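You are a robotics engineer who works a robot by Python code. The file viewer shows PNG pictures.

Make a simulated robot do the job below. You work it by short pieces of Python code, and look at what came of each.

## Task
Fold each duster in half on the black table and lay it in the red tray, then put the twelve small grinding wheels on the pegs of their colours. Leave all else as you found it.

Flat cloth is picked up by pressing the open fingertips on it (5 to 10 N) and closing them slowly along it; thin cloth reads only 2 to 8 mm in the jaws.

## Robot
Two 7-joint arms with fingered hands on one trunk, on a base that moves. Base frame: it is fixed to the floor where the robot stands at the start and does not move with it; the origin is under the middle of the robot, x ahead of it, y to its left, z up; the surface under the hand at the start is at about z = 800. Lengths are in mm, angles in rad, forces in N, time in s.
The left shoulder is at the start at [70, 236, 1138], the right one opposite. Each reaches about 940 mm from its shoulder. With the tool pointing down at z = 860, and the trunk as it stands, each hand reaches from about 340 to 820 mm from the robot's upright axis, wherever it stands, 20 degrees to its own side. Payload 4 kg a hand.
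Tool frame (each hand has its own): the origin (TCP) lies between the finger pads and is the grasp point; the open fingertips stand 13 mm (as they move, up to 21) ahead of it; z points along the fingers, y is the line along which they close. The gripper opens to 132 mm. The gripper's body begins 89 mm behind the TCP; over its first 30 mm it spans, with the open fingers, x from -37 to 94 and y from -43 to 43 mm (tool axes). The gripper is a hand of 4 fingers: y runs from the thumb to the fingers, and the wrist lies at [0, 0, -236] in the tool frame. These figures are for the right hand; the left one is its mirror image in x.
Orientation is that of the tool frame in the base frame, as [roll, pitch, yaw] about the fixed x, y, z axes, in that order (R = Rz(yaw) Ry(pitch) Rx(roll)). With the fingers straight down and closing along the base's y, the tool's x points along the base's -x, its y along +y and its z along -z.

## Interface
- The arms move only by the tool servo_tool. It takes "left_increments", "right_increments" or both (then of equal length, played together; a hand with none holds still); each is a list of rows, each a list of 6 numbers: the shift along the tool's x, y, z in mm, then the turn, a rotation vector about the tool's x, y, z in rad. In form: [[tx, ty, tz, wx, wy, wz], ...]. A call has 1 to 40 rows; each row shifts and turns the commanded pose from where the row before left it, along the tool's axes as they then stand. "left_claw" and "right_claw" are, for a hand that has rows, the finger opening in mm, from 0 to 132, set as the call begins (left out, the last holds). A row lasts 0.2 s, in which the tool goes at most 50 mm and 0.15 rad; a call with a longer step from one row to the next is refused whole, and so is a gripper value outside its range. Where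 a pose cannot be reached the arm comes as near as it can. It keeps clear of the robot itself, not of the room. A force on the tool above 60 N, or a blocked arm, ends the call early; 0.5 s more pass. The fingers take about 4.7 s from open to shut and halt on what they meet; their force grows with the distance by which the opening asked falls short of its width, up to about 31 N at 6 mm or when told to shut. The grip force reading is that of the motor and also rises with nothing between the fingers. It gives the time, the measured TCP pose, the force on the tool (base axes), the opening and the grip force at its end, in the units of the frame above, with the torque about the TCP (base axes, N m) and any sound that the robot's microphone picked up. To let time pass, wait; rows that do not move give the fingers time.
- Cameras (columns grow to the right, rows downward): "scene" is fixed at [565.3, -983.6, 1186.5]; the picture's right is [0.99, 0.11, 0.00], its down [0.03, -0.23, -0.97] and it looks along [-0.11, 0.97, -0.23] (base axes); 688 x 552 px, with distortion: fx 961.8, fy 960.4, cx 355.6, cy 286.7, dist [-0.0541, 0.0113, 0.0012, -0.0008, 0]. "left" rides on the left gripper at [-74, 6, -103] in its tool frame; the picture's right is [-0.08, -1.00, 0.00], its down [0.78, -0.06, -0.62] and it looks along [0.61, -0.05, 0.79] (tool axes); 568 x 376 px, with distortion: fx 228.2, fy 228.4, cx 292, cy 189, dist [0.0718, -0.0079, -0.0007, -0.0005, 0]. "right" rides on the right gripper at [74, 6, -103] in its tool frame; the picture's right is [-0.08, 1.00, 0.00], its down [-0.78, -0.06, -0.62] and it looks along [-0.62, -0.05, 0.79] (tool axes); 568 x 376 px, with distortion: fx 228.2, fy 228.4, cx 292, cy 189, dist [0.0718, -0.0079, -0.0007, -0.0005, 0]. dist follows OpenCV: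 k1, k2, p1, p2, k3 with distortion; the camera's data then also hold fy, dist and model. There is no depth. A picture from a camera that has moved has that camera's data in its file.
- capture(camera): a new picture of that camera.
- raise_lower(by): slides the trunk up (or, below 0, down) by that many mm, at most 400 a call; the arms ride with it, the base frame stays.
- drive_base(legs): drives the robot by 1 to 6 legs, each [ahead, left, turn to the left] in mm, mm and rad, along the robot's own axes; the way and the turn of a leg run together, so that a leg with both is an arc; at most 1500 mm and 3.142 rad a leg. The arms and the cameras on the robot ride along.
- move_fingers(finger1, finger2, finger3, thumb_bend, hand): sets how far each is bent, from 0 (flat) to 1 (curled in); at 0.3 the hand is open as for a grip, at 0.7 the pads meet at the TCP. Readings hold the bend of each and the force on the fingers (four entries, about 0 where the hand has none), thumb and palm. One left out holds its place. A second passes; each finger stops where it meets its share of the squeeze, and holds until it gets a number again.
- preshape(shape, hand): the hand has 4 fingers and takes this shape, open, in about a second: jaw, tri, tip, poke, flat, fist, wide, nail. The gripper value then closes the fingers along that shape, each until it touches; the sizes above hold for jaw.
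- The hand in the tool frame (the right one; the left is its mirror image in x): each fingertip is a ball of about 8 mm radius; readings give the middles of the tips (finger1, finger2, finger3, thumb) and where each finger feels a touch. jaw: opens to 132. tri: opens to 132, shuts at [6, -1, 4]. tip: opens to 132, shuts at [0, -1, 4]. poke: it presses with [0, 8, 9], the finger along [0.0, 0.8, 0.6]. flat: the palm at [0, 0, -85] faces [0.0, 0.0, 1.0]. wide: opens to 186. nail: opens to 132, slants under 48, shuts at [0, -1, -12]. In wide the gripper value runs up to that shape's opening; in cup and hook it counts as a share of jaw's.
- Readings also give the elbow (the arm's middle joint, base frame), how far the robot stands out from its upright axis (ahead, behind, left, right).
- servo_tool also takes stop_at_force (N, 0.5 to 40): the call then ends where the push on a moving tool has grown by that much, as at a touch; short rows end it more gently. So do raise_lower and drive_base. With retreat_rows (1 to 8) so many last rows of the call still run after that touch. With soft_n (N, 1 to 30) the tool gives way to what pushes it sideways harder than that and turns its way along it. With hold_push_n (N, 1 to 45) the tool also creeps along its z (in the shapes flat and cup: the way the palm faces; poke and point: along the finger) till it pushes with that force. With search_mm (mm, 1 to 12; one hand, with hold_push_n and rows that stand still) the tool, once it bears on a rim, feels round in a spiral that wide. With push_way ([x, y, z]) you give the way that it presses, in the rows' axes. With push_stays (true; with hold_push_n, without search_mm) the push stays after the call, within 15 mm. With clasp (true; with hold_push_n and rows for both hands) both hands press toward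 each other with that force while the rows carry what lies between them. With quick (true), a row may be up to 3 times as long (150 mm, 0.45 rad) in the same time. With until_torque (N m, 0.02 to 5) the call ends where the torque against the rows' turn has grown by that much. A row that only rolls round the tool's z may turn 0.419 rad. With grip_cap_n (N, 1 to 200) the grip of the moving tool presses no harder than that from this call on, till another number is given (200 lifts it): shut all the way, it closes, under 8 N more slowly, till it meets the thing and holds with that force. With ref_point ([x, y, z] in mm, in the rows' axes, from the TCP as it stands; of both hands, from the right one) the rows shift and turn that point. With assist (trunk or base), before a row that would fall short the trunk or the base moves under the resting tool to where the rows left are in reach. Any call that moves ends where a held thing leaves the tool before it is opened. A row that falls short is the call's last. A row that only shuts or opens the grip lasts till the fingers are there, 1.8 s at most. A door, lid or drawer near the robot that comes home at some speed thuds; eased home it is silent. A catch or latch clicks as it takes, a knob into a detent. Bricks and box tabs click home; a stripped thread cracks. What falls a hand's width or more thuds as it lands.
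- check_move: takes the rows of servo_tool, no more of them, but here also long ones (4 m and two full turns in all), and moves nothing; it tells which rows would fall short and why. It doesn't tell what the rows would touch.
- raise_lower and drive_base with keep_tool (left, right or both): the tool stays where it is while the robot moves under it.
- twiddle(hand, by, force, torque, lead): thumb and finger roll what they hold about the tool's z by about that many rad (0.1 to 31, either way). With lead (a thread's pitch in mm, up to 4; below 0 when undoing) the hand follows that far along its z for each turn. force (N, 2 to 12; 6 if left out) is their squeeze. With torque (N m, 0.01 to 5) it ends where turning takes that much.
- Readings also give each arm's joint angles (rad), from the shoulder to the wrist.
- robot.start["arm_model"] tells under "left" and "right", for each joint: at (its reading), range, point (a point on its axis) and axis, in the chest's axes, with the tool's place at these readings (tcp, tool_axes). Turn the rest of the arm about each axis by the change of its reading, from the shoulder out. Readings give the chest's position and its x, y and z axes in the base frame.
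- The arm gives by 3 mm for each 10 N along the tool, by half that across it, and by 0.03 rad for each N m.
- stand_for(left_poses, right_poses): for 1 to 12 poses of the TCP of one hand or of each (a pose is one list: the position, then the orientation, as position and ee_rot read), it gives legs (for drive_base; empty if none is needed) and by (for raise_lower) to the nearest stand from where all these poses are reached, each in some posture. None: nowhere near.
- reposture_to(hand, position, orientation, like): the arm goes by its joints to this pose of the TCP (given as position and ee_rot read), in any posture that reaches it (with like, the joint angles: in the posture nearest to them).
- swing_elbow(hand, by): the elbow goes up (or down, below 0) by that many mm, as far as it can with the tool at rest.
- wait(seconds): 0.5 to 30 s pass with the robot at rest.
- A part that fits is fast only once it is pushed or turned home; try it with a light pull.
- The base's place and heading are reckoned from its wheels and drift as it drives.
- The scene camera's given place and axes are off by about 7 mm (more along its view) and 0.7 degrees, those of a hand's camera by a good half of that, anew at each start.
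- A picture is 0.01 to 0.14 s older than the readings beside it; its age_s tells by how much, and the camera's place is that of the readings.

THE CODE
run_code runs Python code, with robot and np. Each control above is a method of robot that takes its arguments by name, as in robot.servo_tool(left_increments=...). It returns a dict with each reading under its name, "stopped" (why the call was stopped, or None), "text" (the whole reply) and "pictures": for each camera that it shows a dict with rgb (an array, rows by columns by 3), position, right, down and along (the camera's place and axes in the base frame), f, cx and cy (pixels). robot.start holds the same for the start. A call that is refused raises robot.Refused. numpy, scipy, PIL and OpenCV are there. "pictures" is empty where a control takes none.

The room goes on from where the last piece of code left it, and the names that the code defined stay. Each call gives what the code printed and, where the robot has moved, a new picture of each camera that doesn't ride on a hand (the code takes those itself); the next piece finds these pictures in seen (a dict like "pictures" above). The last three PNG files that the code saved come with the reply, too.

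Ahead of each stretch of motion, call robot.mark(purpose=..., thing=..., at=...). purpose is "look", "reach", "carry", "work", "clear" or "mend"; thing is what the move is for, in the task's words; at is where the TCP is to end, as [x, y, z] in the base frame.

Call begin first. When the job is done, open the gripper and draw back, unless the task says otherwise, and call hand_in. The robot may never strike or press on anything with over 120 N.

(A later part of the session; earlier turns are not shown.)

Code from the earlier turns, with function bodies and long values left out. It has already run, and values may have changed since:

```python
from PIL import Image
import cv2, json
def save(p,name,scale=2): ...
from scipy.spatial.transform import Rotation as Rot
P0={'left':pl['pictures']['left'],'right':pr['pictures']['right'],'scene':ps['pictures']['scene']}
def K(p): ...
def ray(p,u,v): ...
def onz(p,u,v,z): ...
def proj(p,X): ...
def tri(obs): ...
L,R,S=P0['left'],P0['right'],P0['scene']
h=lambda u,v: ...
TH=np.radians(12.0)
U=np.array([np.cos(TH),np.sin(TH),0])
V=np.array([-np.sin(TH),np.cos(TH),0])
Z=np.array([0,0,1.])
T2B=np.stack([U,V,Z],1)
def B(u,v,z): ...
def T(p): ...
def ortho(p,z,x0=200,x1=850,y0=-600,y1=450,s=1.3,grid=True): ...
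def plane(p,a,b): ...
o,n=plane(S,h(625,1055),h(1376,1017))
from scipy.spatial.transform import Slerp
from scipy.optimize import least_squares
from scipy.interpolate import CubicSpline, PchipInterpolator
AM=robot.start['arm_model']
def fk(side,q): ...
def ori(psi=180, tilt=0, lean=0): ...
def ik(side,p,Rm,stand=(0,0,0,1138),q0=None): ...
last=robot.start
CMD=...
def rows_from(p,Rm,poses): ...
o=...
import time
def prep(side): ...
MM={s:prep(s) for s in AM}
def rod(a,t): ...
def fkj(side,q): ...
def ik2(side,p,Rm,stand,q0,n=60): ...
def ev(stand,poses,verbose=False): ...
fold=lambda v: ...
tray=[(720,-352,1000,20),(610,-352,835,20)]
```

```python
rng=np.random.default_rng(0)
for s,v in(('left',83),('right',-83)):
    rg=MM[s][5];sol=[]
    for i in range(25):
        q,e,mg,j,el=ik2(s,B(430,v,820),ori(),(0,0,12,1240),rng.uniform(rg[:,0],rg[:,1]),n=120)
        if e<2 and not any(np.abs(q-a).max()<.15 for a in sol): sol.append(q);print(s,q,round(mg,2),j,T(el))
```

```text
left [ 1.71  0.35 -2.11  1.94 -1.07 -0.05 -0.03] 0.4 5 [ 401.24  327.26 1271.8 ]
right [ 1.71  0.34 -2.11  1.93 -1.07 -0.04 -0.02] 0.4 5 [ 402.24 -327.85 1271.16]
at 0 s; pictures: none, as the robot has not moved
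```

```python
QG=np.array([1.71,.35,-2.11,1.94,-1.07,-.05,-.03])
def ev(stand,poses,verbose=False,half=83):
    out=[]
    for s,k in(('left',1),('right',-1)):
        q=QG;o=[]
        for (u,v,z,t) in poses:
            q,e,mg,j,el=ik2(s,B(u,v+k*half,z),ori(tilt=t),stand,q)
            o.append('%.2f(j%d)'%(mg,j) if e<2 else 'X%d'%e)
            if verbose: print(s,(u,v,z,t),q,T(el))
        out.append(s[0]+':'+' '.join(o))
    return '  '.join(out)
tray=[(720,-352,1000,15),(610,-352,835,15),(610,-352,835,0)]
for zc in (1138,1200,1260):
    print(zc,'yellow 0  ',ev((0,0,0,zc),fold(195)))
    print(zc,'yellow 120',ev((0,120,12,zc),fold(195)))
    for vv,hd in((-220,12),(-260,12),(-220,4)):
        print(zc,vv,hd,'purple',ev((0,vv,hd,zc),fold(-80)))
        print(zc,vv,hd,'grey  ',ev((0,vv,hd,zc),fold(-357)))
        print(zc,vv,hd,'tray  ',ev((0,vv,hd,zc),tray))
```

```text
1138 yellow 0   l:0.03(j5) X36 X71 0.13(j5)  r:0.00(j2) 0.05(j2) X5 X52
1138 yellow 120 l:0.29(j4) 0.28(j4) X12 0.35(j5)  r:0.45(j5) 0.46(j5) 0.23(j4) 0.41(j5)
1138 -220 12 purple l:0.27(j4) 0.22(j5) X28 0.31(j5)  r:0.37(j2) 0.42(j2) 0.28(j2) 0.34(j2)
1138 -220 12 grey   l:0.39(j2) 0.44(j2) 0.30(j2) 0.36(j2)  r:0.27(j4) 0.23(j5) X28 0.31(j5)
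1138 -220 12 tray   l:0.02(j3) 0.35(j2) 0.21(j2)  r:0.28(j5) 0.36(j5) 0.31(j5)
1138 -260 12 purple l:0.24(j5) 0.16(j5) X25 0.28(j5)  r:0.26(j2) 0.31(j2) 0.18(j2) 0.23(j2)
1138 -260 12 grey   l:0.45(j5) 0.46(j5) 0.28(j4) 0.42(j5)  r:0.28(j4) 0.26(j4) X20 0.34(j5)
1138 -260 12 tray   l:0.16(j2) 0.39(j5) 0.33(j2)  r:0.29(j5) 0.37(j5) 0.32(j5)
1138 -220 4 purple l:0.16(j4) 0.11(j5) X73 0.24(j5)  r:0.22(j2) 0.27(j2) 0.17(j2) 0.16(j2)
1138 -220 4 grey   l:0.45(j5) 0.46(j5) 0.28(j4) 0.41(j5)  r:0.35(j5) 0.32(j5) 0.05(j4) 0.36(j5)
1138 -220 4 tray   l:0.28(j3) 0.37(j5) 0.35(j5)  r:0.30(j3) 0.40(j5) 0.32(j5)
1200 yellow 0   l:0.15(j5) X26 X35 0.21(j5)  r:X4 0.03(j2) X11 X63
1200 yellow 120 l:0.36(j5) 0.26(j4) 0.06(j4) 0.37(j5)  r:0.42(j5) 0.46(j5) 0.31(j4) 0.40(j5)
1200 -220 12 purple l:0.31(j5) 0.23(j4) 0.03(j4) 0.34(j5)  r:0.35(j2) 0.40(j2) 0.25(j2) 0.33(j2)
1200 -220 12 grey   l:0.37(j2) 0.42(j2) 0.27(j2) 0.35(j2)  r:0.32(j5) 0.23(j4) 0.03(j4) 0.34(j5)
1200 -220 12 tray   l:0.06(j2) 0.35(j2) 0.20(j2)  r:0.32(j5) 0.40(j5) 0.33(j5)
1200 -260 12 purple l:0.28(j5) 0.20(j5) 0.03(j4) 0.32(j5)  r:0.25(j2) 0.29(j2) 0.16(j2) 0.22(j2)
1200 -260 12 grey   l:0.42(j5) 0.47(j5) 0.35(j4) 0.40(j5)  r:0.35(j5) 0.25(j4) 0.05(j4) 0.36(j5)
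1200 -260 12 tray   l:0.21(j2) 0.38(j5) 0.32(j2)  r:0.32(j5) 0.40(j5) 0.34(j5)
1200 -220 4 purple l:0.24(j4) 0.12(j4) X29 0.29(j5)  r:0.21(j2) 0.25(j2) 0.15(j2) 0.15(j2)
1200 -220 4 grey   l:0.42(j5) 0.46(j5) 0.36(j4) 0.40(j5)  r:0.36(j5) 0.34(j5) 0.13(j4) 0.37(j5)
1200 -220 4 tray   l:0.31(j5) 0.38(j5) 0.35(j5)  r:0.34(j5) 0.42(j5) 0.34(j5)
1260 yellow 0   l:0.27(j5) 0.00(j5) 0.05(j4) 0.30(j5)  r:X6 0.01(j2) X7 X82
1260 yellow 120 l:0.37(j5) 0.28(j4) 0.18(j4) 0.39(j5)  r:0.40(j5) 0.45(j5) 0.35(j5) 0.39(j5)
1260 -220 12 purple l:0.35(j5) 0.25(j4) 0.15(j4) 0.37(j5)  r:0.35(j2) 0.37(j2) 0.26(j2) 0.33(j2)
1260 -220 12 grey   l:0.37(j2) 0.39(j2) 0.27(j2) 0.34(j2)  r:0.35(j5) 0.25(j4) 0.15(j4) 0.37(j5)
1260 -220 12 tray   l:0.08(j2) 0.35(j2) 0.16(j2)  r:0.35(j5) 0.44(j5) 0.36(j5)
1260 -260 12 purple l:0.33(j5) 0.23(j5) 0.15(j4) 0.36(j5)  r:0.25(j2) 0.27(j2) 0.17(j2) 0.21(j2)
1260 -260 12 grey   l:0.40(j5) 0.46(j5) 0.35(j5) 0.39(j5)  r:0.36(j5) 0.27(j4) 0.17(j4) 0.38(j5)
1260 -260 12 tray   l:0.24(j2) 0.39(j5) 0.30(j2)  r:0.35(j5) 0.43(j5) 0.37(j5)
1260 -220 4 purple l:0.31(j5) 0.14(j4) 0.07(j4) 0.34(j5)  r:0.20(j2) 0.23(j2) 0.16(j2) 0.14(j2)
1260 -220 4 grey   l:0.40(j5) 0.45(j5) 0.34(j5) 0.40(j5)  r:0.38(j5) 0.35(j5) 0.24(j4) 0.39(j5)
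1260 -220 4 tray   l:0.32(j5) 0.38(j5) 0.36(j5)  r:0.36(j5) 0.45(j5) 0.36(j5)
at 0 s; pictures: none, as the robot has not moved
```

```python
def upd(r):
    global last
    last=r;return r
def pose(s): return np.array(last[s+'_position'],float),Rot.from_euler('xyz',last[s+'_ee_rot']).as_matrix()
def show(r=None,sides=('left','right')):
    r=r or last
    print('t',r['time_s'],'stopped:',r['stopped'],'base',r['robot x, y, heading'],'chest z',r['chest position'][2])
    for s in sides:
        p,Q=pose(s)
        print(' ',s,'T',T(p),'zaxis',T(Q[:,2]),'yaxis',T(Q[:,1]),'F',T(r[s+'_force']),'w',r[s+'_grip_width'],'gf',r[s+'_finger_force'],r[s+'_finger forces'])
        print('     q',np.array(r[s+'_joint angles']),'tips',r[s+'_fingertips'])
def leg_to(u,v,hd):
    x,y,a=last['robot x, y, heading'];d=B(u,v,0)[:2]-[x,y];th=np.radians(hd)-a
    d=np.array([[np.cos(a),np.sin(a)],[-np.sin(a),np.cos(a)]])@d
    if abs(th)>1e-3:
        M=np.array([[np.sin(th),-(1-np.cos(th))],[1-np.cos(th),np.sin(th)]])/th;d=np.linalg.solve(M,d)
    return [float(d[0]),float(d[1]),float(th)]
def cap(c): return robot.capture(camera=c)['pictures'][c]
robot.mark(purpose='reach',thing='yellow duster',at=[float(x) for x in B(405,190,900)])
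r=upd(robot.drive_base(legs=[leg_to(-25,130,12)]));show()
st=(-25,130,12,1138)
qg,e,mg,j,el=ik2('left',B(405,275,960),ori(),st,QG);print(qg,e,mg)
q0=np.array(last['left_joint angles'])
for t in np.linspace(0,1,11):
    x,Q,J,P=fkj('left',q0+t*(qg-q0));print(x+[-25,130,1138],Q[:,2],P[3]+[-25,130,1138])
P1={c:cap(c) for c in('left','right')}
save(P1['left'],'left.png');save(P1['right'],'right.png')
```

```text
t 1.8 stopped: None base [-60.1, 126.6, 0.213] chest z 1137.7
  left T [ 361.4   528.61 1023.4 ] zaxis [-0.   -0.01 -1.  ] yaxis [ 0.    1.   -0.01] F [ 0.06 -0.22  0.1 ] w 131.8 gf 0.1 [0.0, 0.0, 0.0, 0.1, 0.1, 0.0]
     q [-0.05  2.27  0.26  2.14 -1.28  0.67 -2.37] tips [[-23.1, 74.1, 5.3], [-0.2, 74.3, 5.7], [23.5, 74.0, 4.7], [0.2, -76.0, 4.3]]
  right T [ 453.22  195.85 1024.7 ] zaxis [ 0. -0. -1.] yaxis [-0.  1. -0.] F [-0.02 -0.1   0.1 ] w 132.0 gf 0.1 [0.0, 0.1, 0.1, 0.1, 0.0, 0.1]
     q [ 2.32 -0.01 -1.92  1.54 -1.23  0.75  1.55] tips [[22.8, 74.1, 5.2], [-0.3, 73.8, 4.1], [-23.6, 73.8, 5.6], [-1.1, -75.6, 3.9]]
[ 2.38  0.55 -2.12  2.15 -1.13  0.52 -0.05] 1.1978181378629065e-12 0.33229576483206924
[ 361.1   520.86 1027.03] [ 0. -0. -1.] [  83.18  623.98 1367.12]
[ 351.2   538.31 1011.91] [ 0.08 -0.17 -0.98] [  38.75  663.16 1317.34]
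[352.69 525.19 987.81] [ 0.13 -0.35 -0.93] [  21.16  691.37 1256.05]
[365.03 485.08 966.89] [ 0.15 -0.51 -0.85] [  32.5   707.47 1195.87]
[380.85 425.88 956.59] [ 0.11 -0.63 -0.77] [  69.23  711.05 1149.04]
[391.28 358.61 956.77] [ 0.03 -0.69 -0.72] [ 123.02  702.4  1125.04]
[391.65 295.64 961.15] [-0.07 -0.68 -0.73] [ 182.5   682.45 1128.82]
[384.61 248.71 962.32] [-0.14 -0.6  -0.79] [ 235.59  652.66 1160.1 ]
[378.91 227.04 957.52] [-0.16 -0.45 -0.88] [ 271.69  614.79 1213.79]
[384.34 235.75 952.35] [-0.11 -0.24 -0.96] [ 283.45  570.72 1281.21]
[405. 275. 960.] [-0. -0. -1.] [ 267.66  522.3  1351.83]
at 2 s; pictures: scene, left.png, right.png
```

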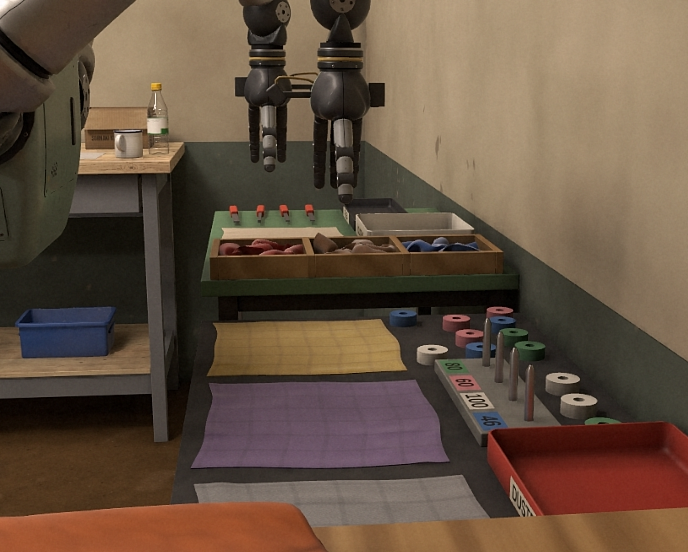

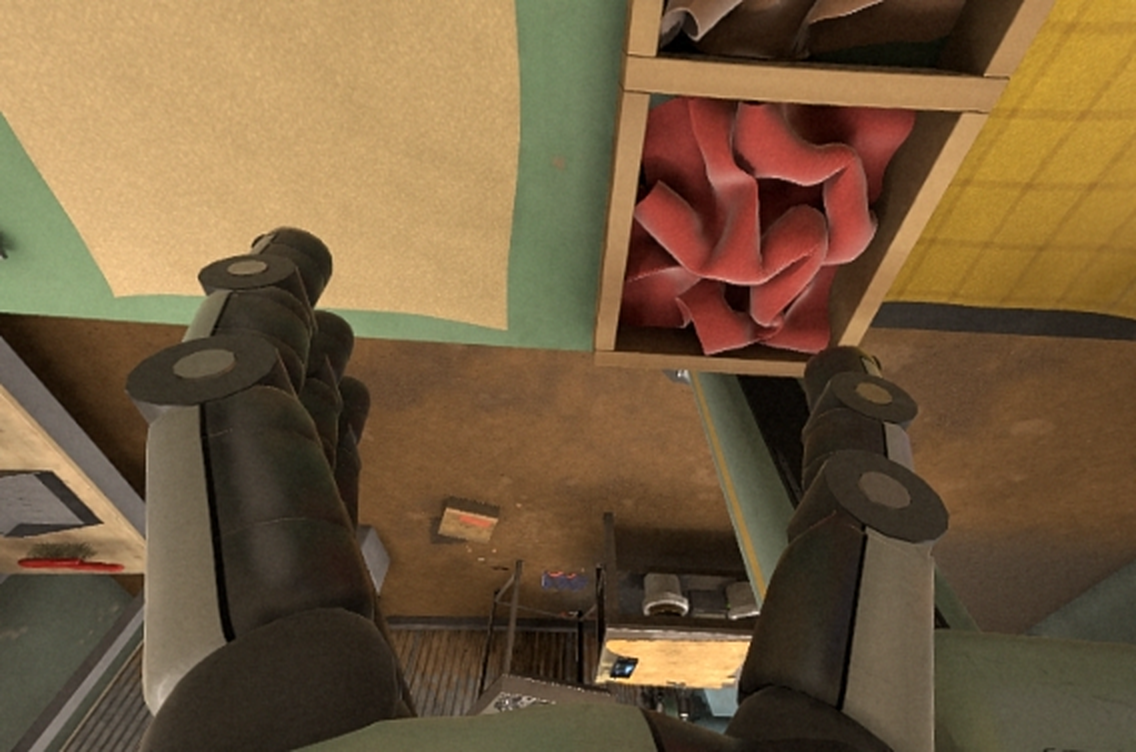

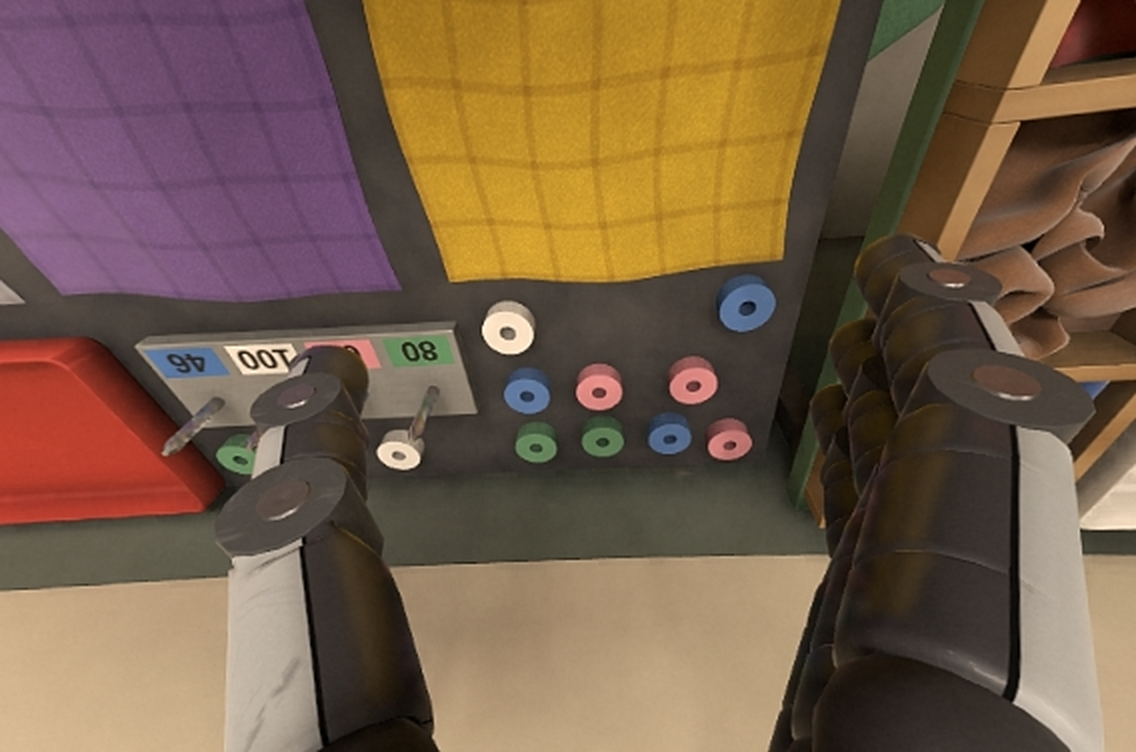

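```python
def path(p0,Q0,way,step=40,astep=.13,n=None,ease=True):
    # smooth path through waypoints [(p,Q)...]; returns function of s in 0..1 and number of rows
    P=np.array([p0]+[w[0] for w in way]);Qs=Rot.from_matrix([Q0]+[w[1] for w in way])
    d=np.linalg.norm(np.diff(P,axis=0),axis=1);a=np.array([(Qs[i].inv()*Qs[i+1]).magnitude() for i in range(len(way))])
    c=np.r_[0,np.cumsum(np.maximum(np.maximum(d/step,a/astep),1e-3))]
    return P,Qs,c
def plan(ways,step=40,astep=.13,start=None,nmin=1,slow_end=True):
    D={s:path(*(start[s] if start else pose(s)),w,step,astep) for s,w in ways.items()}
    lens={len(D[s][2]) for s in D}
    if len(lens)==1:
        c=np.r_[0,np.cumsum(np.max([np.diff(D[s][2]) for s in D],axis=0))];C={s:c/c[-1] for s in D};tot=c[-1]
    else:
        C={s:D[s][2]/D[s][2][-1] for s in D};tot=max(D[s][2][-1] for s in D)
    n=max(nmin,int(np.ceil(tot)))
    while True:
        w=np.ones(n)
        if n>=3:
            w[0]=.6
            if slow_end: w[-1]=.45
        ts=np.minimum(np.cumsum(w)/w.sum(),1);out={};ok=True
        for s in D:
            P,Qs,_=D[s];f=PchipInterpolator(C[s],P);g=Slerp(C[s],Qs)
            rows=rows_from(P[0],Qs[0].as_matrix(),[(f(t),g(t).as_matrix()) for t in ts]);A=np.array(rows)
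            if np.linalg.norm(A[:,:3],axis=1).max()>min(49,step*1.25) or np.linalg.norm(A[:,3:],axis=1).max()>.148: ok=False
            out[s+'_increments']=rows
        if ok: return out
        n+=1
def W(u,v,z,psi=180,tilt=0,lean=0): return (B(u,v,z),ori(psi,tilt,lean))
def go(ways,step=40,astep=.13,start=None,check=True,nmin=1,**kw):
    rows=plan(ways,step,astep,start,nmin)
    if check:
        c=robot.check_move(**rows)
        if 'fall short' in c['text'] and 'would fall short' in c['text']: print(c['text']);raise RuntimeError('short')
    r=upd(robot.servo_tool(**rows,**kw))
    if r['stopped']: print('STOP',r['stopped'])
    return r
rows=plan({'left':[W(400,300,990),W(405,278,880)],'right':[W(415,110,980),W(405,105,880)]})
print(len(rows['left_increments']),robot.check_move(**rows)['text'])
hp=np.array([[x,y,z] for x in(-40,40) for y in(-85,82) for z in(13,)]+[[-94,0,-124],[-78,0,-105]])
for zend in (960,1000):
    qg,e,mg,j,el=ik2('left',B(405,290,zend),ori(),st,QG);print(qg,e,mg)
    for t in np.linspace(0,1,11):
        x,Q,J,P=fkj('left',q0+t*(qg-q0));pts=x+[-25,130,1138]+hp@Q.T;print(pts[pts[:,2].argmin()],pts[:,1].min())
```

```text
17 every row is in reach
left fingertips at the last pose, as now bent (base frame): [[261.0, 361.0, 876.0], [266.0, 339.0, 876.0], [271.0, 316.0, 875.0], [413.0, 370.0, 877.0]]
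right fingertips at the last pose, as now bent (base frame): [[307.0, 147.0, 875.0], [302.0, 170.0, 875.0], [297.0, 192.0, 875.0], [448.0, 201.0, 876.0]]
[ 2.38  0.59 -2.13  2.16 -1.15  0.51 -0.09] 1.23781459049429e-12 0.31463034274153023
[ 321.78  603.15 1013.77] 435.5117685265096
[287.01 599.99 983.65] 445.02471740997703
[340.25 607.68 943.38] 436.58439493772204
[335.62 555.76 908.27] 408.18961120593065
[339.25 485.96 890.66] 360.8318134858109
[340.6  414.2  890.64] 300.7426855223876
[334.53 353.77 900.94] 239.40990099270726
[323.13 313.3  913.23] 191.63426195621523
[313.25 296.43 923.16] 171.98398925415768
[474.74 266.34 923.39] 190.64605939264905
[323. 250. 947.] 249.99796864934035
[ 2.48  0.58 -2.13  2.13 -1.17  0.62 -0.11] 1.021773804002126e-12 0.29304814990998196
[ 321.78  603.15 1013.77] 435.5117685265096
[287.22 598.59 986.38] 443.8445049141594
[341.67 604.56 949.16] 434.5426963822954
[338.54 551.48 917.94] 405.6755921005348
[343.13 481.5  904.93] 358.1444517938142
[344.59 410.77 909.53] 298.0564309428267
[338.11 352.32 923.95] 236.84868138889223
[326.35 314.07 939.95] 189.37406711645713
[316.23 298.71 953.78] 170.28770462006088
[476.17 265.05 958.72] 189.77198338573743
[323. 250. 987.] 249.9979686493402
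at 2 s; pictures: scene
```

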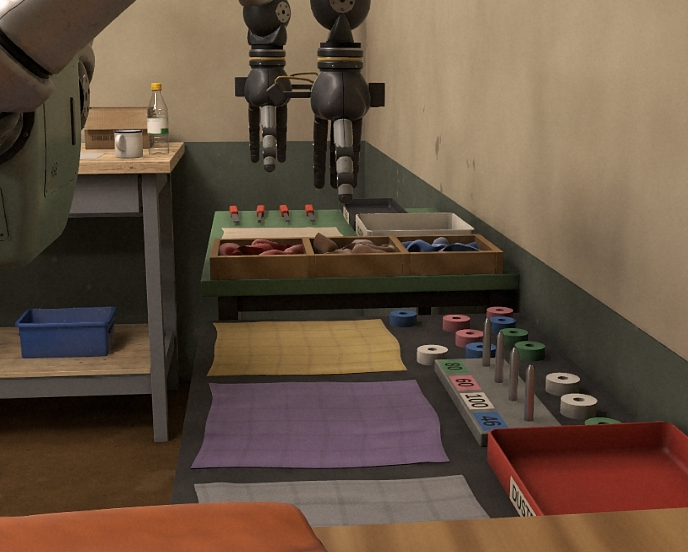

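```python
robot.mark(purpose='reach',thing='yellow duster',at=[float(x) for x in B(405,190,900)])
pL,QL=pose('left')
go({'left':[(B(372,485,1020),QL)],'right':[W(408,100,945)]},left_claw=48,right_claw=48);show()
qg,e,mg,j,el=ik2('left',B(405,283,965),ori(),st,QG)
q0=np.array(last['left_joint angles'])
hp=np.array([[x,y,z] for x in(-35,35) for y,z in((-45,20),(45,20),(-65,-40),(65,-40))]+[[-94,0,-124],[-78,0,-105]])
lo=[]
for t in np.linspace(0,1,11):
    x,Q,J,P=fkj('left',q0+t*(qg-q0));pts=x+[-25,130,1138]+hp@Q.T;lo.append(pts[pts[:,2].argmin()]);print(lo[-1],pts[:,1].min())
```

```text
t 5.4 stopped: None base [-60.0, 126.5, 0.213] chest z 1137.4
  left T [ 371.82  483.36 1021.5 ] zaxis [-0.   -0.01 -1.  ] yaxis [ 0.    1.   -0.01] F [-0.24 -0.15  0.  ] w 48.2 gf 0.0 [0.0, 0.0, 0.0, 0.0, 0.0, 0.0]
     q [-0.13  2.34  0.36  2.18 -1.18  0.69 -2.21] tips [[-22.8, 32.0, 4.1], [0.3, 32.4, 4.2], [22.2, 32.2, 5.0], [-0.5, -33.6, 3.8]]
  right T [408.39  98.44 945.1 ] zaxis [ 0.  0. -1.] yaxis [-1. -0. -0.] F [ 0.27 -0.16  0.  ] w 48.6 gf 0.2 [0.0, 0.0, 0.0, 0.0, 0.0, 0.1]
     q [ 2.4   0.21 -2.14  2.02 -0.89  0.57  0.21] tips [[23.2, 31.8, 4.3], [-1.2, 32.9, 5.6], [-22.6, 31.9, 5.1], [-0.1, -33.9, 3.1]]
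[ 336.55  523.36 1005.68] 412.8995335106291
[315.15 536.72 993.56] 445.20331497484517
[363.96 558.86 966.26] 451.42157018661015
[361.88 519.68 936.49] 424.3820735841288
[367.5  456.71 919.01] 375.65684117155877
[370.33 385.81 916.14] 313.1072274831329
[364.43 322.57 921.54] 249.16951892761784
[352.18 279.36 926.78] 198.85945660930466
[342.28 263.57 928.3 ] 176.51574121666175
[431.6  258.06 925.39] 192.07918220559367
[360. 248. 945.] 247.99823054297892
at 5 s; pictures: scene
```

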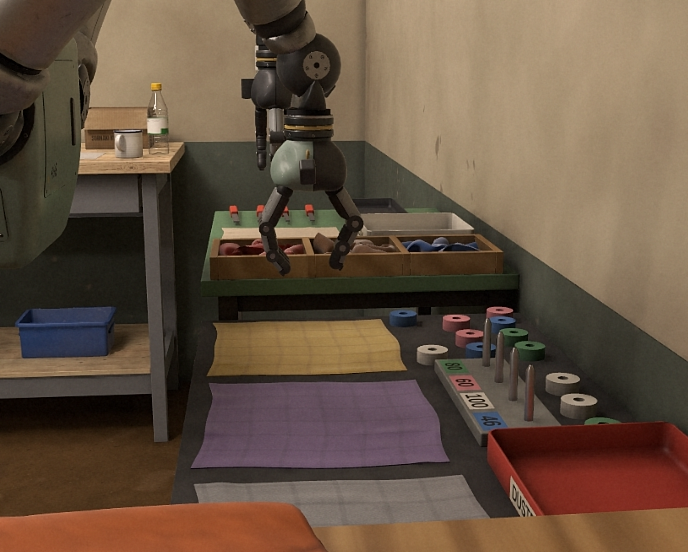

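```python
pt=B(405,288,1005);qg,e,mg,j,el=ik2('left',pt,ori(),st,QG)
r=upd(robot.reposture_to(hand='left',position=[float(x) for x in pt],orientation=[float(x) for x in Rot.from_matrix(ori()).as_euler('xyz')],like=[float(x) for x in qg]));show()
P2={c:cap(c) for c in('left','right')}
save(P2['left'],'left.png');save(P2['right'],'right.png')
Image.fromarray(np.hstack([ortho(P2[c],801,230,600,20,380,2) for c in('left','right')])).save('o.png')
```

```text
Traceback (most recent call last):
  File "code11", line 3, in <module>
    r=upd(robot.reposture_to(hand='left',position=[float(x) for x in pt],orientation=[float(x) for x in Rot.from_matrix(ori()).as_euler('xyz')],like=[float(x) for x in qg]));show()
          ~~~~~~~~~~~~~~~~~~^^^^^^^^^^^^^^^^^^^^^^^^^^^^^^^^^^^^^^^^^^^^^^^^^^^^^^^^^^^^^^^^^^^^^^^^^^^^^^^^^^^^^^^^^^^^^^^^^^^^^^^^^^^^^^^^^^^^^^^^^^^^^^^^^^^^^^^^^^^^^^^^
Refused: it found no way there; nothing moved
at 5 s; pictures: scene
```

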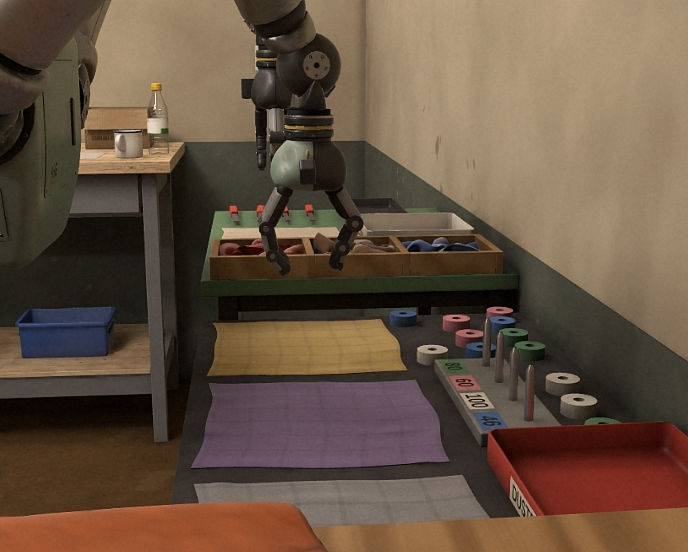

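```python
def lin(side,qg,st):
    q0=np.array(last[side+'_joint angles']);o=np.array([st[0],st[1],st[3]]);X=[];lo=[];mv=[]
    for t in np.linspace(0,1,21):
        x,Q,J,P=fkj(side,q0+t*(qg-q0));X.append(x+o);pts=x+o+hp@Q.T;lo.append(pts[:,2].min());mv.append(pts[:,1].min())
    X=np.array(X);return round(min(X[0,2],X[-1,2])-X[:,2].min()),round(min(lo)),round(min(mv))
done=False
for u,v,z in [(410,310,1005),(415,335,1010),(420,360,1020),(430,390,1020)]:
    pt=B(u,v,z);qg,e,mg,j,el=ik2('left',pt,ori(),st,QG);c=lin('left',qg,st);print((u,v,z),qg,round(e),round(mg,2),c)
    if c[1]<930 or e>2: continue
    try:
        r=upd(robot.reposture_to(hand='left',position=[float(x) for x in pt],orientation=[float(x) for x in Rot.from_matrix(ori()).as_euler('xyz')],like=[float(x) for x in qg]));show();done=True;break
    except robot.Refused as ex: print(ex)
if done:
    P2={c:cap(c) for c in('left','right')}
    save(P2['left'],'left.png');save(P2['right'],'right.png')
    Image.fromarray(np.hstack([ortho(P2[c],801,230,600,20,380,2) for c in('left','right')])).save('o.png')
```

```text
(410, 310, 1005) [ 2.5   0.62 -2.16  2.11 -1.2   0.63 -0.18] 0 0.26 (24, 929, 200)
(415, 335, 1010) [ 2.52  0.66 -2.2   2.1  -1.24  0.63 -0.27] 0 0.23 (32, 926, 221)
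(420, 360, 1020) [ 2.56  0.7  -2.24  2.07 -1.28  0.65 -0.36] 0 0.19 (43, 925, 241)
(430, 390, 1020) [ 2.57  0.74 -2.28  2.02 -1.32  0.64 -0.47] 0 0.15 (51, 917, 266)
at 5 s; pictures: none, as the robot has not moved
```

```python
for u,v,z in [(410,310,1015),(415,335,1030),(425,355,1045),(430,330,1060),(440,380,1070)]:
    pt=B(u,v,z);qg,e,mg,j,el=ik2('left',pt,ori(),st,QG);c=lin('left',qg,st);print((u,v,z),qg,round(e),round(mg,2),c)
    if c[1]<930 or e>2: continue
    try:
        r=upd(robot.reposture_to(hand='left',position=[float(x) for x in pt],orientation=[float(x) for x in Rot.from_matrix(ori()).as_euler('xyz')],like=[float(x) for x in qg]));show();done=True;break
    except robot.Refused as ex: print(ex)
if done:
    P2={c:cap(c) for c in('left','right')}
    save(P2['left'],'left.png');save(P2['right'],'right.png')
    Image.fromarray(np.hstack([ortho(P2[c],801,230,600,20,380,2) for c in('left','right')])).save('o.png')
```

```text
(410, 310, 1015) [ 2.52  0.61 -2.16  2.1  -1.21  0.66 -0.19] 0 0.26 (29, 933, 199)
it found no way there; nothing moved
(415, 335, 1030) [ 2.57  0.65 -2.2   2.07 -1.25  0.69 -0.29] 0 0.21 (39, 933, 220)
it found no way there; nothing moved
(425, 355, 1045) [ 2.61  0.66 -2.25  2.01 -1.29  0.72 -0.39] 0 0.18 (39, 933, 235)
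it found no way there; nothing moved
(430, 330, 1060) [ 2.62  0.58 -2.23  1.97 -1.26  0.77 -0.35] 0 0.2 (31, 941, 212)
it found no way there; nothing moved
(440, 380, 1070) [ 2.66  0.64 -2.32  1.91 -1.33  0.77 -0.53] 0 0.13 (39, 933, 251)
it found no way there; nothing moved
at 5 s; pictures: scene
```

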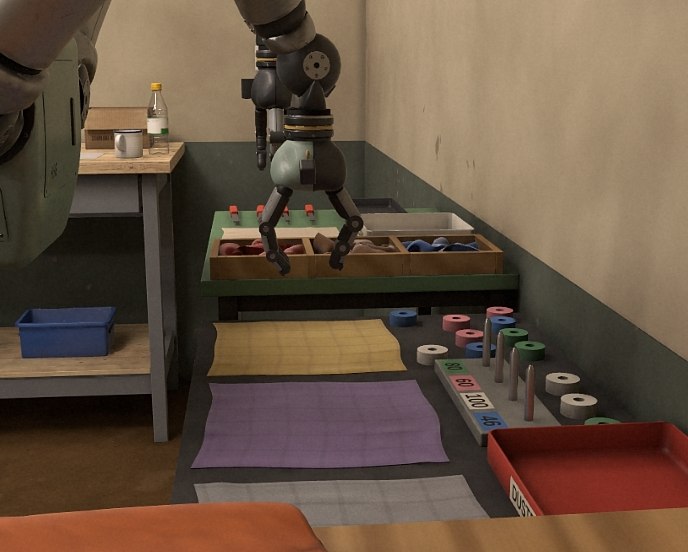

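```python
def family(side,p,Rm,stand,q0):
    c=B(stand[0],stand[1],stand[3]);Rb=Rot.from_euler('z',stand[2],degrees=True).as_matrix()
    p=Rb.T@(p-c);Rm=Rb.T@Rm;rg=MM[side][5];out=[]
    for sg in(1,-1):
        q=np.array(q0,float);prev=None;o=[]
        for k in range(60):
            x,Q,J,P=fkj(side,q);n=np.linalg.svd(J)[2][-1]
            if prev is None: n*=sg
            elif n@prev<0: n=-n
            prev=n;q=q+.1*n
            for i in range(4):
                x,Q,J,P=fkj(side,q);q=q+np.linalg.pinv(J)@np.r_[p-x,200*Rot.from_matrix(Rm@Q.T).as_rotvec()]
            if (q<rg[:,0]).any() or (q>rg[:,1]).any(): break
            o.append(q.copy())
        out=out+o if sg==-1 else o[::-1]
    return out
pt=B(410,300,1010);qg=ik2('left',pt,ori(),st,QG)[0]
for q in family('left',pt,ori(),st,qg): print(q,lin('left',q,st),fkj('left',q)[3][3])
print('current branch')
qc=ik2('left',pt,ori(),st,last['left_joint angles'])[0]
for q in family('left',pt,ori(),st,qc): print(q,fkj('left',q)[3][3])
```

```text
[ 2.32  0.66 -1.9   2.08 -1.42  0.58 -0.2 ] (32, 927, 223) [288.39 422.29 192.82]
[ 2.36  0.65 -1.97  2.09 -1.36  0.6  -0.2 ] (30, 929, 216) [281.49 419.01 203.56]
[ 2.41  0.63 -2.03  2.09 -1.31  0.61 -0.19] (28, 930, 208) [274.48 415.07 214.16]
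[ 2.46  0.61 -2.09  2.1  -1.25  0.63 -0.17] (27, 931, 200) [267.36 410.44 224.6 ]
[ 2.55  0.57 -2.21  2.11 -1.13  0.66 -0.15] (23, 933, 182) [252.89 399.08 244.88]
[ 2.59  0.54 -2.27  2.11 -1.07  0.68 -0.13] (21, 935, 173) [245.59 392.33 254.63]
[ 2.63  0.52 -2.32  2.12 -1.01  0.69 -0.12] (20, 936, 163) [238.29 384.86 264.05]
[ 2.67  0.49 -2.38  2.12 -0.94  0.71 -0.1 ] (21, 937, 154) [231.02 376.67 273.11]
[ 2.7   0.46 -2.43  2.13 -0.88  0.72 -0.09] (22, 938, 144) [223.85 367.77 281.74]
[ 2.74  0.42 -2.48  2.13 -0.81  0.73 -0.07] (24, 940, 134) [216.8  358.18 289.89]
[ 2.77  0.39 -2.53  2.14 -0.74  0.74 -0.05] (26, 941, 123) [209.92 347.93 297.52]
current branch
[-0.85  2.48  1.27  2.08 -1.45  0.57 -0.21] [292.1  423.81 187.13]
[-0.8   2.49  1.21  2.08 -1.39  0.59 -0.2 ] [285.26 420.88 197.93]
[-0.75  2.5   1.15  2.09 -1.34  0.6  -0.19] [278.31 417.29 208.61]
[-0.71  2.52  1.08  2.09 -1.28  0.62 -0.18] [271.24 413.03 219.14]
[-0.66  2.54  1.02  2.1  -1.22  0.64 -0.17] [264.08 408.07 229.5 ]
at 5 s; pictures: none, as the robot has not moved
```

```python
def try_repo(side,pt,Q,qg):
    try:
        upd(robot.reposture_to(hand=side,position=[float(x) for x in pt],orientation=[float(x) for x in Rot.from_matrix(Q).as_euler('xyz')],like=[float(x) for x in qg]));show();return True
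    except robot.Refused as ex: print(ex);return False
for u,v,z in [(420,300,1060),(420,300,1090),(430,310,1120)]:
    pt=B(u,v,z);qg,e,mg,j,el=ik2('left',pt,ori(),st,QG);c=lin('left',qg,st);print((u,v,z),qg,round(e),round(mg,2),c)
    if c[1]<930 or e>2: continue
    done=try_repo('left',pt,ori(),qg)
    if done: break
if done:
    P2={c:cap(c) for c in('left','right')}
    save(P2['left'],'left.png');save(P2['right'],'right.png')
    Image.fromarray(np.hstack([ortho(P2[c],801,230,600,20,380,2) for c in('left','right')])).save('o.png')
```

```text
(420, 300, 1060) [ 2.61  0.54 -2.18  2.   -1.23  0.78 -0.25] 0 0.24 (24, 948, 189)
it found no way there; nothing moved
(420, 300, 1090) [ 2.67  0.51 -2.2   1.95 -1.25  0.86 -0.3 ] 0 0.22 (16, 956, 188)
it found no way there; nothing moved
(430, 310, 1120) [ 2.72  0.47 -2.26  1.85 -1.29  0.93 -0.41] 0 0.18 (13, 959, 193)
it found no way there; nothing moved
at 5 s; pictures: scene
```

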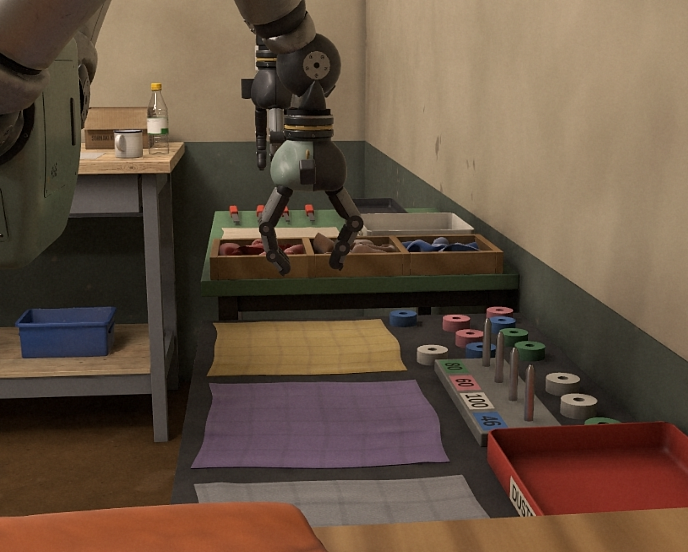

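```python
cands=[]
p_now=T(pose('left')[0]);goal=np.array([405,280,880.])
for u in (400,450,500):
  for v in (310,370,430,490):
    for z in (1000,1050,1110):
      for ln in (0,-25):
        pt=B(u,v,z);Q=ori(150,0,ln);qg,e,mg,j,el=ik2('left',pt,Q,st,QG,n=40)
        if e>2 or mg<.1: continue
        c=lin('left',qg,st)
        if c[1]<930 or c[0]>40 or c[2]<195: continue
        cost=np.linalg.norm(T(pt)-p_now)+np.linalg.norm(T(pt)-goal)+abs(ln)
        cands.append((cost,(u,v,z,ln),qg,c))
cands.sort(key=lambda a:a[0]);print(len(cands))
t0=time.time()
for cost,k,qg,c in cands:
    print(round(cost),k,qg,c,end=' ')
    done=try_repo('left',B(*k[:3]),ori(150,0,k[3]),qg)
    if done or time.time()-t0>100: break
```

```text
19
313 (400, 370, 1050, 0) [ 2.66  0.73 -2.25  2.09 -1.33  0.72 -0.91] (35, 938, 244) it found no way there; nothing moved
326 (400, 310, 1000, -25) [ 2.29  1.07 -1.95  2.18 -1.14  0.6  -0.83] (13, 934, 249) t 11.0 stopped: None base [-60.0, 126.5, 0.213] chest z 1137.2
  left T [ 399.71  310.58 1000.4 ] zaxis [ 0.   -0.42 -0.91] yaxis [-0.87  0.45 -0.21] F [0.05 0.71 0.2 ] w 48.2 gf 0.3 [0.0, 0.0, 0.0, 0.2, 0.0, 0.0]
     q [ 2.28  1.06 -1.92  2.19 -1.15  0.6  -0.81] tips [[-22.8, 32.0, 4.1], [0.3, 32.4, 4.2], [22.2, 32.2, 5.0], [-0.5, -33.6, 3.8]]
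  right T [407.64  97.78 945.  ] zaxis [ 0.  0. -1.] yaxis [-1. -0. -0.] F [0.41 0.01 0.  ] w 48.6 gf 0.0 [0.1, 0.0, 0.1, 0.1, 0.0, 0.1]
     q [ 2.4   0.21 -2.14  2.03 -0.89  0.57  0.21] tips [[23.2, 31.8, 4.3], [-1.2, 32.9, 5.6], [-22.6, 31.9, 5.1], [-0.1, -33.9, 3.1]]
at 11 s; pictures: scene
```

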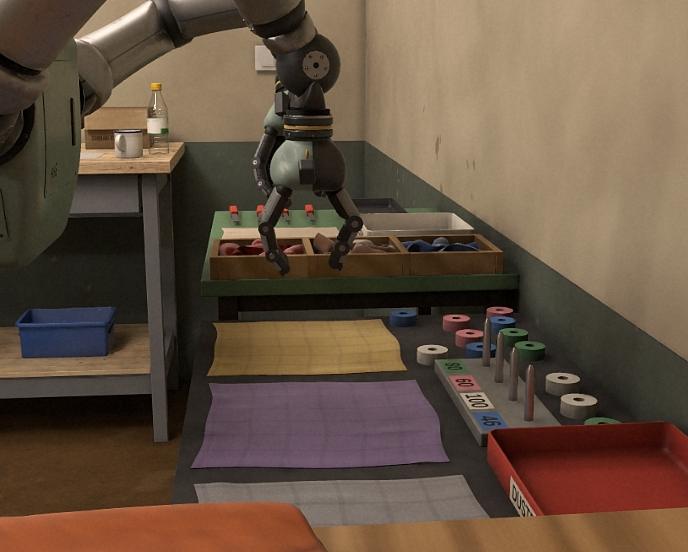

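```python
P2={c:cap(c) for c in('left','right')}
save(P2['left'],'left.png');save(P2['right'],'right.png')
Image.fromarray(np.hstack([ortho(P2[c],801,230,600,20,380,2) for c in('left','right')])).save('o.png')
```

```text
at 11 s; pictures: left.png, right.png, o.png
```

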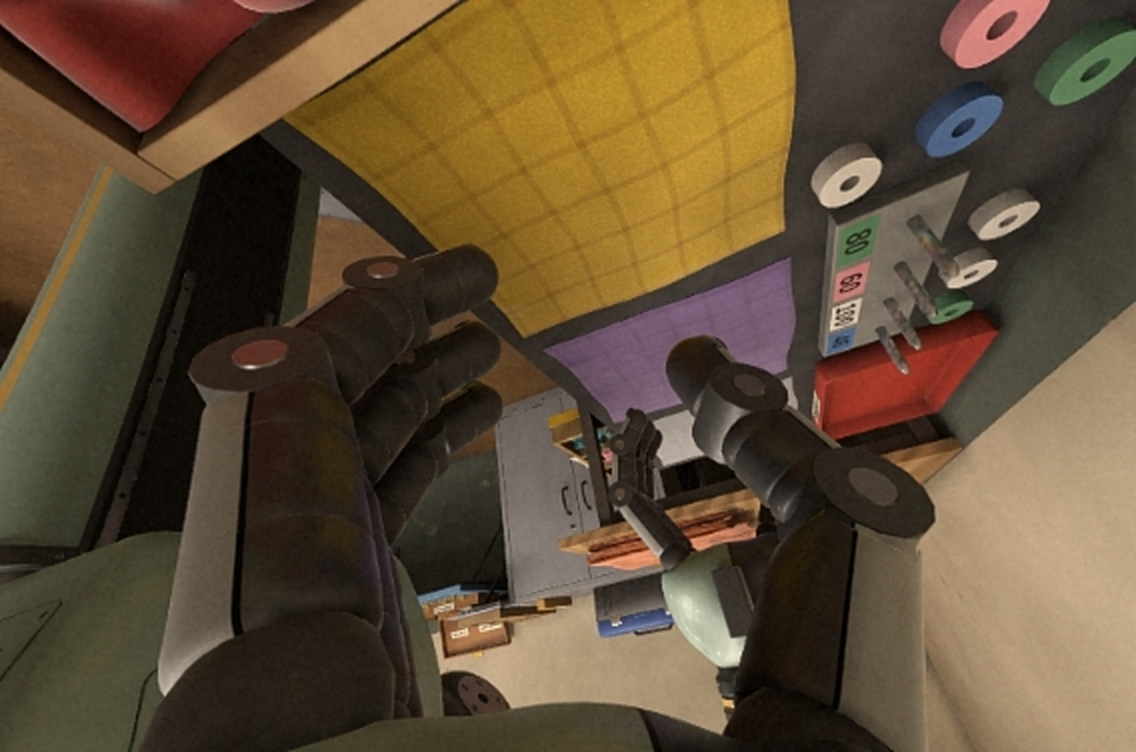

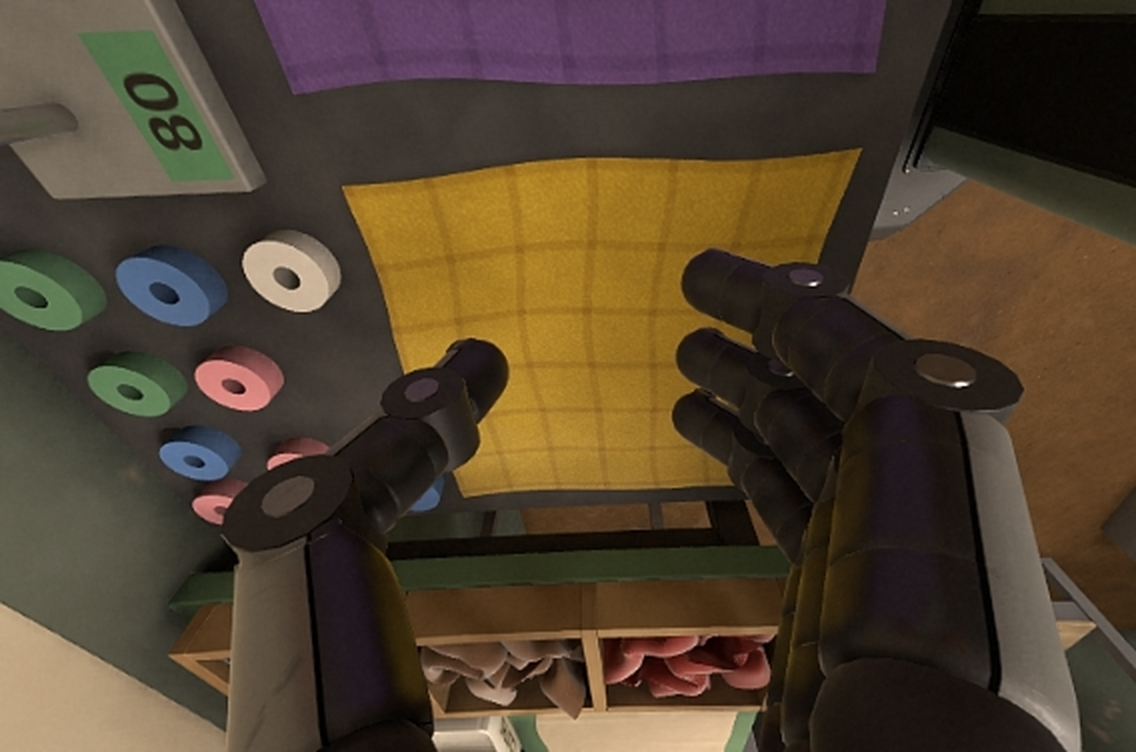

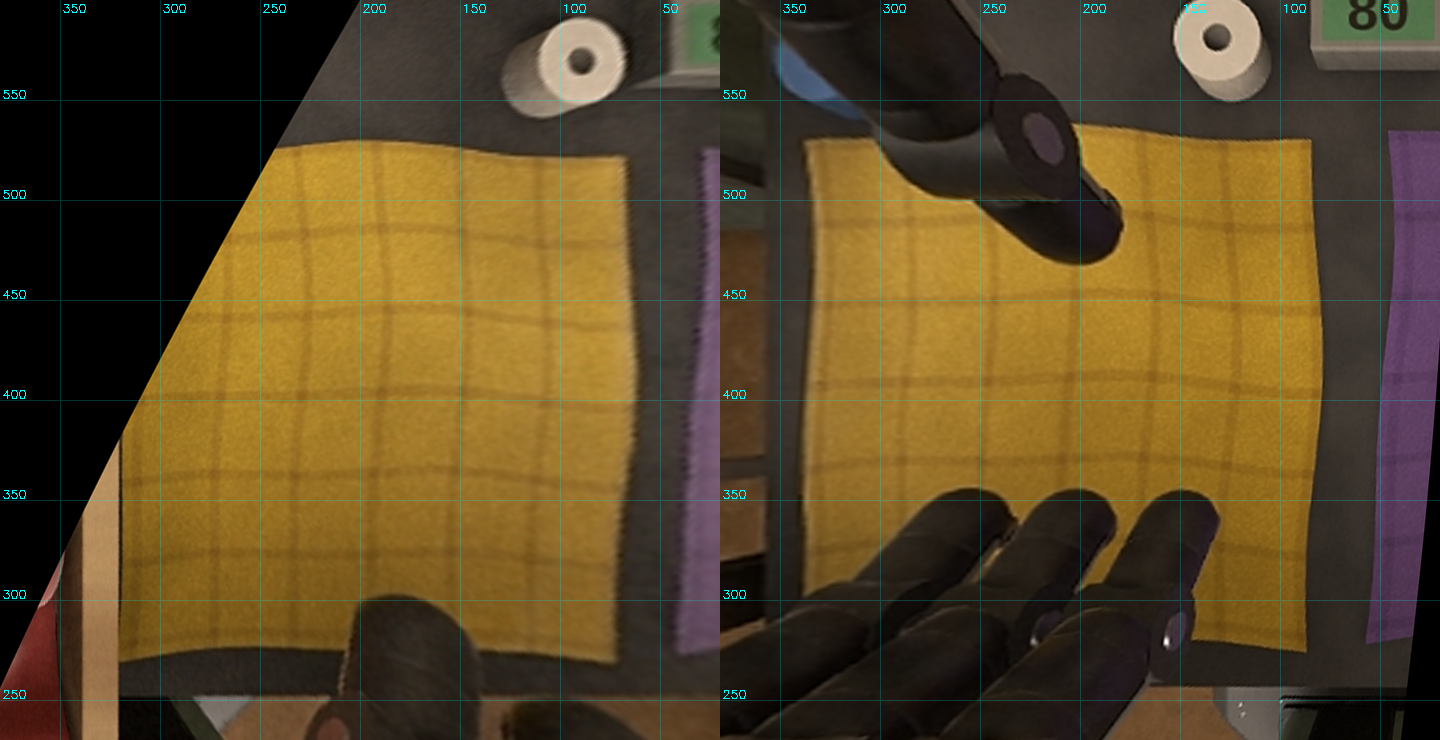

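```python
robot.mark(purpose='reach',thing='yellow duster',at=[float(x) for x in B(402,200,816)])
go({'left':[W(400,281,900),W(400,278,824)],'right':[W(405,118,880),W(404,121,824)]},step=35);show()
Z6=[[0,0,0,0,0,0]]
r=upd(robot.servo_tool(left_increments=Z6*6,right_increments=Z6*6,hold_push_n=7));show();print(r['text'][:600])
def shots(names=('left','right')):
    Pp={c:cap(c) for c in names}
    for c in names: save(Pp[c],c+'.png')
    return Pp
P3=shots()
```

```text
t 12.9 stopped: None base [-60.0, 126.5, 0.213] chest z 1138.6
  left T [400.11 276.86 823.4 ] zaxis [-0. -0. -1.] yaxis [-1. -0.  0.] F [-0.02 -0.1  -0.3 ] w 48.2 gf 0.0 [0.1, 0.1, 0.0, 0.0, 0.1, 0.0]
     q [ 1.98  0.56 -2.07  2.15 -1.16  0.14 -0.04] tips [[-22.8, 32.0, 4.1], [0.3, 32.4, 4.2], [22.2, 32.2, 5.0], [-0.5, -33.6, 3.8]]
  right T [403.9  121.58 823.8 ] zaxis [ 0.  0. -1.] yaxis [-1. -0. -0.] F [ 0.52 -0.42  0.3 ] w 48.6 gf 0.0 [0.0, 0.0, 0.0, 0.1, 0.1, 0.1]
     q [ 2.15  0.07 -2.23  1.98 -0.81  0.3   0.27] tips [[23.2, 31.8, 4.3], [-1.2, 32.9, 5.6], [-22.6, 31.9, 5.1], [-0.1, -33.9, 3.1]]
t 14.6 stopped: None base [-60.0, 126.4, 0.213] chest z 1138.5
  left T [399.38 276.81 815.7 ] zaxis [-0.01 -0.   -1.  ] yaxis [-1.   -0.    0.01] F [-0.29  0.06  6.4 ] w 48.2 gf 0.1 [0.0, 0.1, 0.0, 0.1, 0.0, 0.0]
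     q [ 1.96  0.56 -2.08  2.15 -1.15  0.12 -0.05] tips [[-22.8, 32.0, 4.1], [0.3, 32.4, 4.2], [22.2, 32.2, 5.0], [-0.5, -33.6, 3.8]]
  right T [404.13 120.71 815.8 ] zaxis [-0.01  0.   -1.  ] yaxis [-1.    0.    0.01] F [ 0.72 -2.4   9.3 ] w 48.4 gf 0.2 [0.0, 0.1, 0.1, 0.0, 0.0, 0.1]
     q [ 2.12  0.07 -2.24  1.97 -0.81  0.3   0.26] tips [[23.2, 31.8, 4.3], [-1.2, 32.9, 5.6], [-22.6, 31.9, 5.1], [-0.1, -33.9, 3.1]]
time_s: 14.6
left_position: [333.1, 353.8, 815.7]
left_ee_rot: [3.136, -0.002, -1.361]
left_force: [-0.3, 0.0, 6.4]
left_mean force: [-0.02, 0.07, 3.06]
left_torque: [-0.04, 0.17, -0.01]
left_grip_width: 48.2
left_finger_force: 0.1
left_shape: jaw
left_bend: [0.56, 0.56, 0.56, 0.55]
left_finger forces: [0.0, 0.1, 0.0, 0.1, 0.0, 0.0]
left_fingertips: [[-22.8, 32.0, 4.1], [0.3, 32.4, 4.2], [22.2, 32.2, 5.0], [-0.5, -33.6, 3.8]]
left_joint angles: [1.958, 0.564, -2.08, 2.147, -1.148, 0.12, -0.049]
left_elbow: [213.9, 587.0, 1241.1]
right_position: [370.2, 202.1, 815.8]
right_ee_rot: [3.133, 0.0,
at 15 s; pictures: scene, left.png, right.png
```

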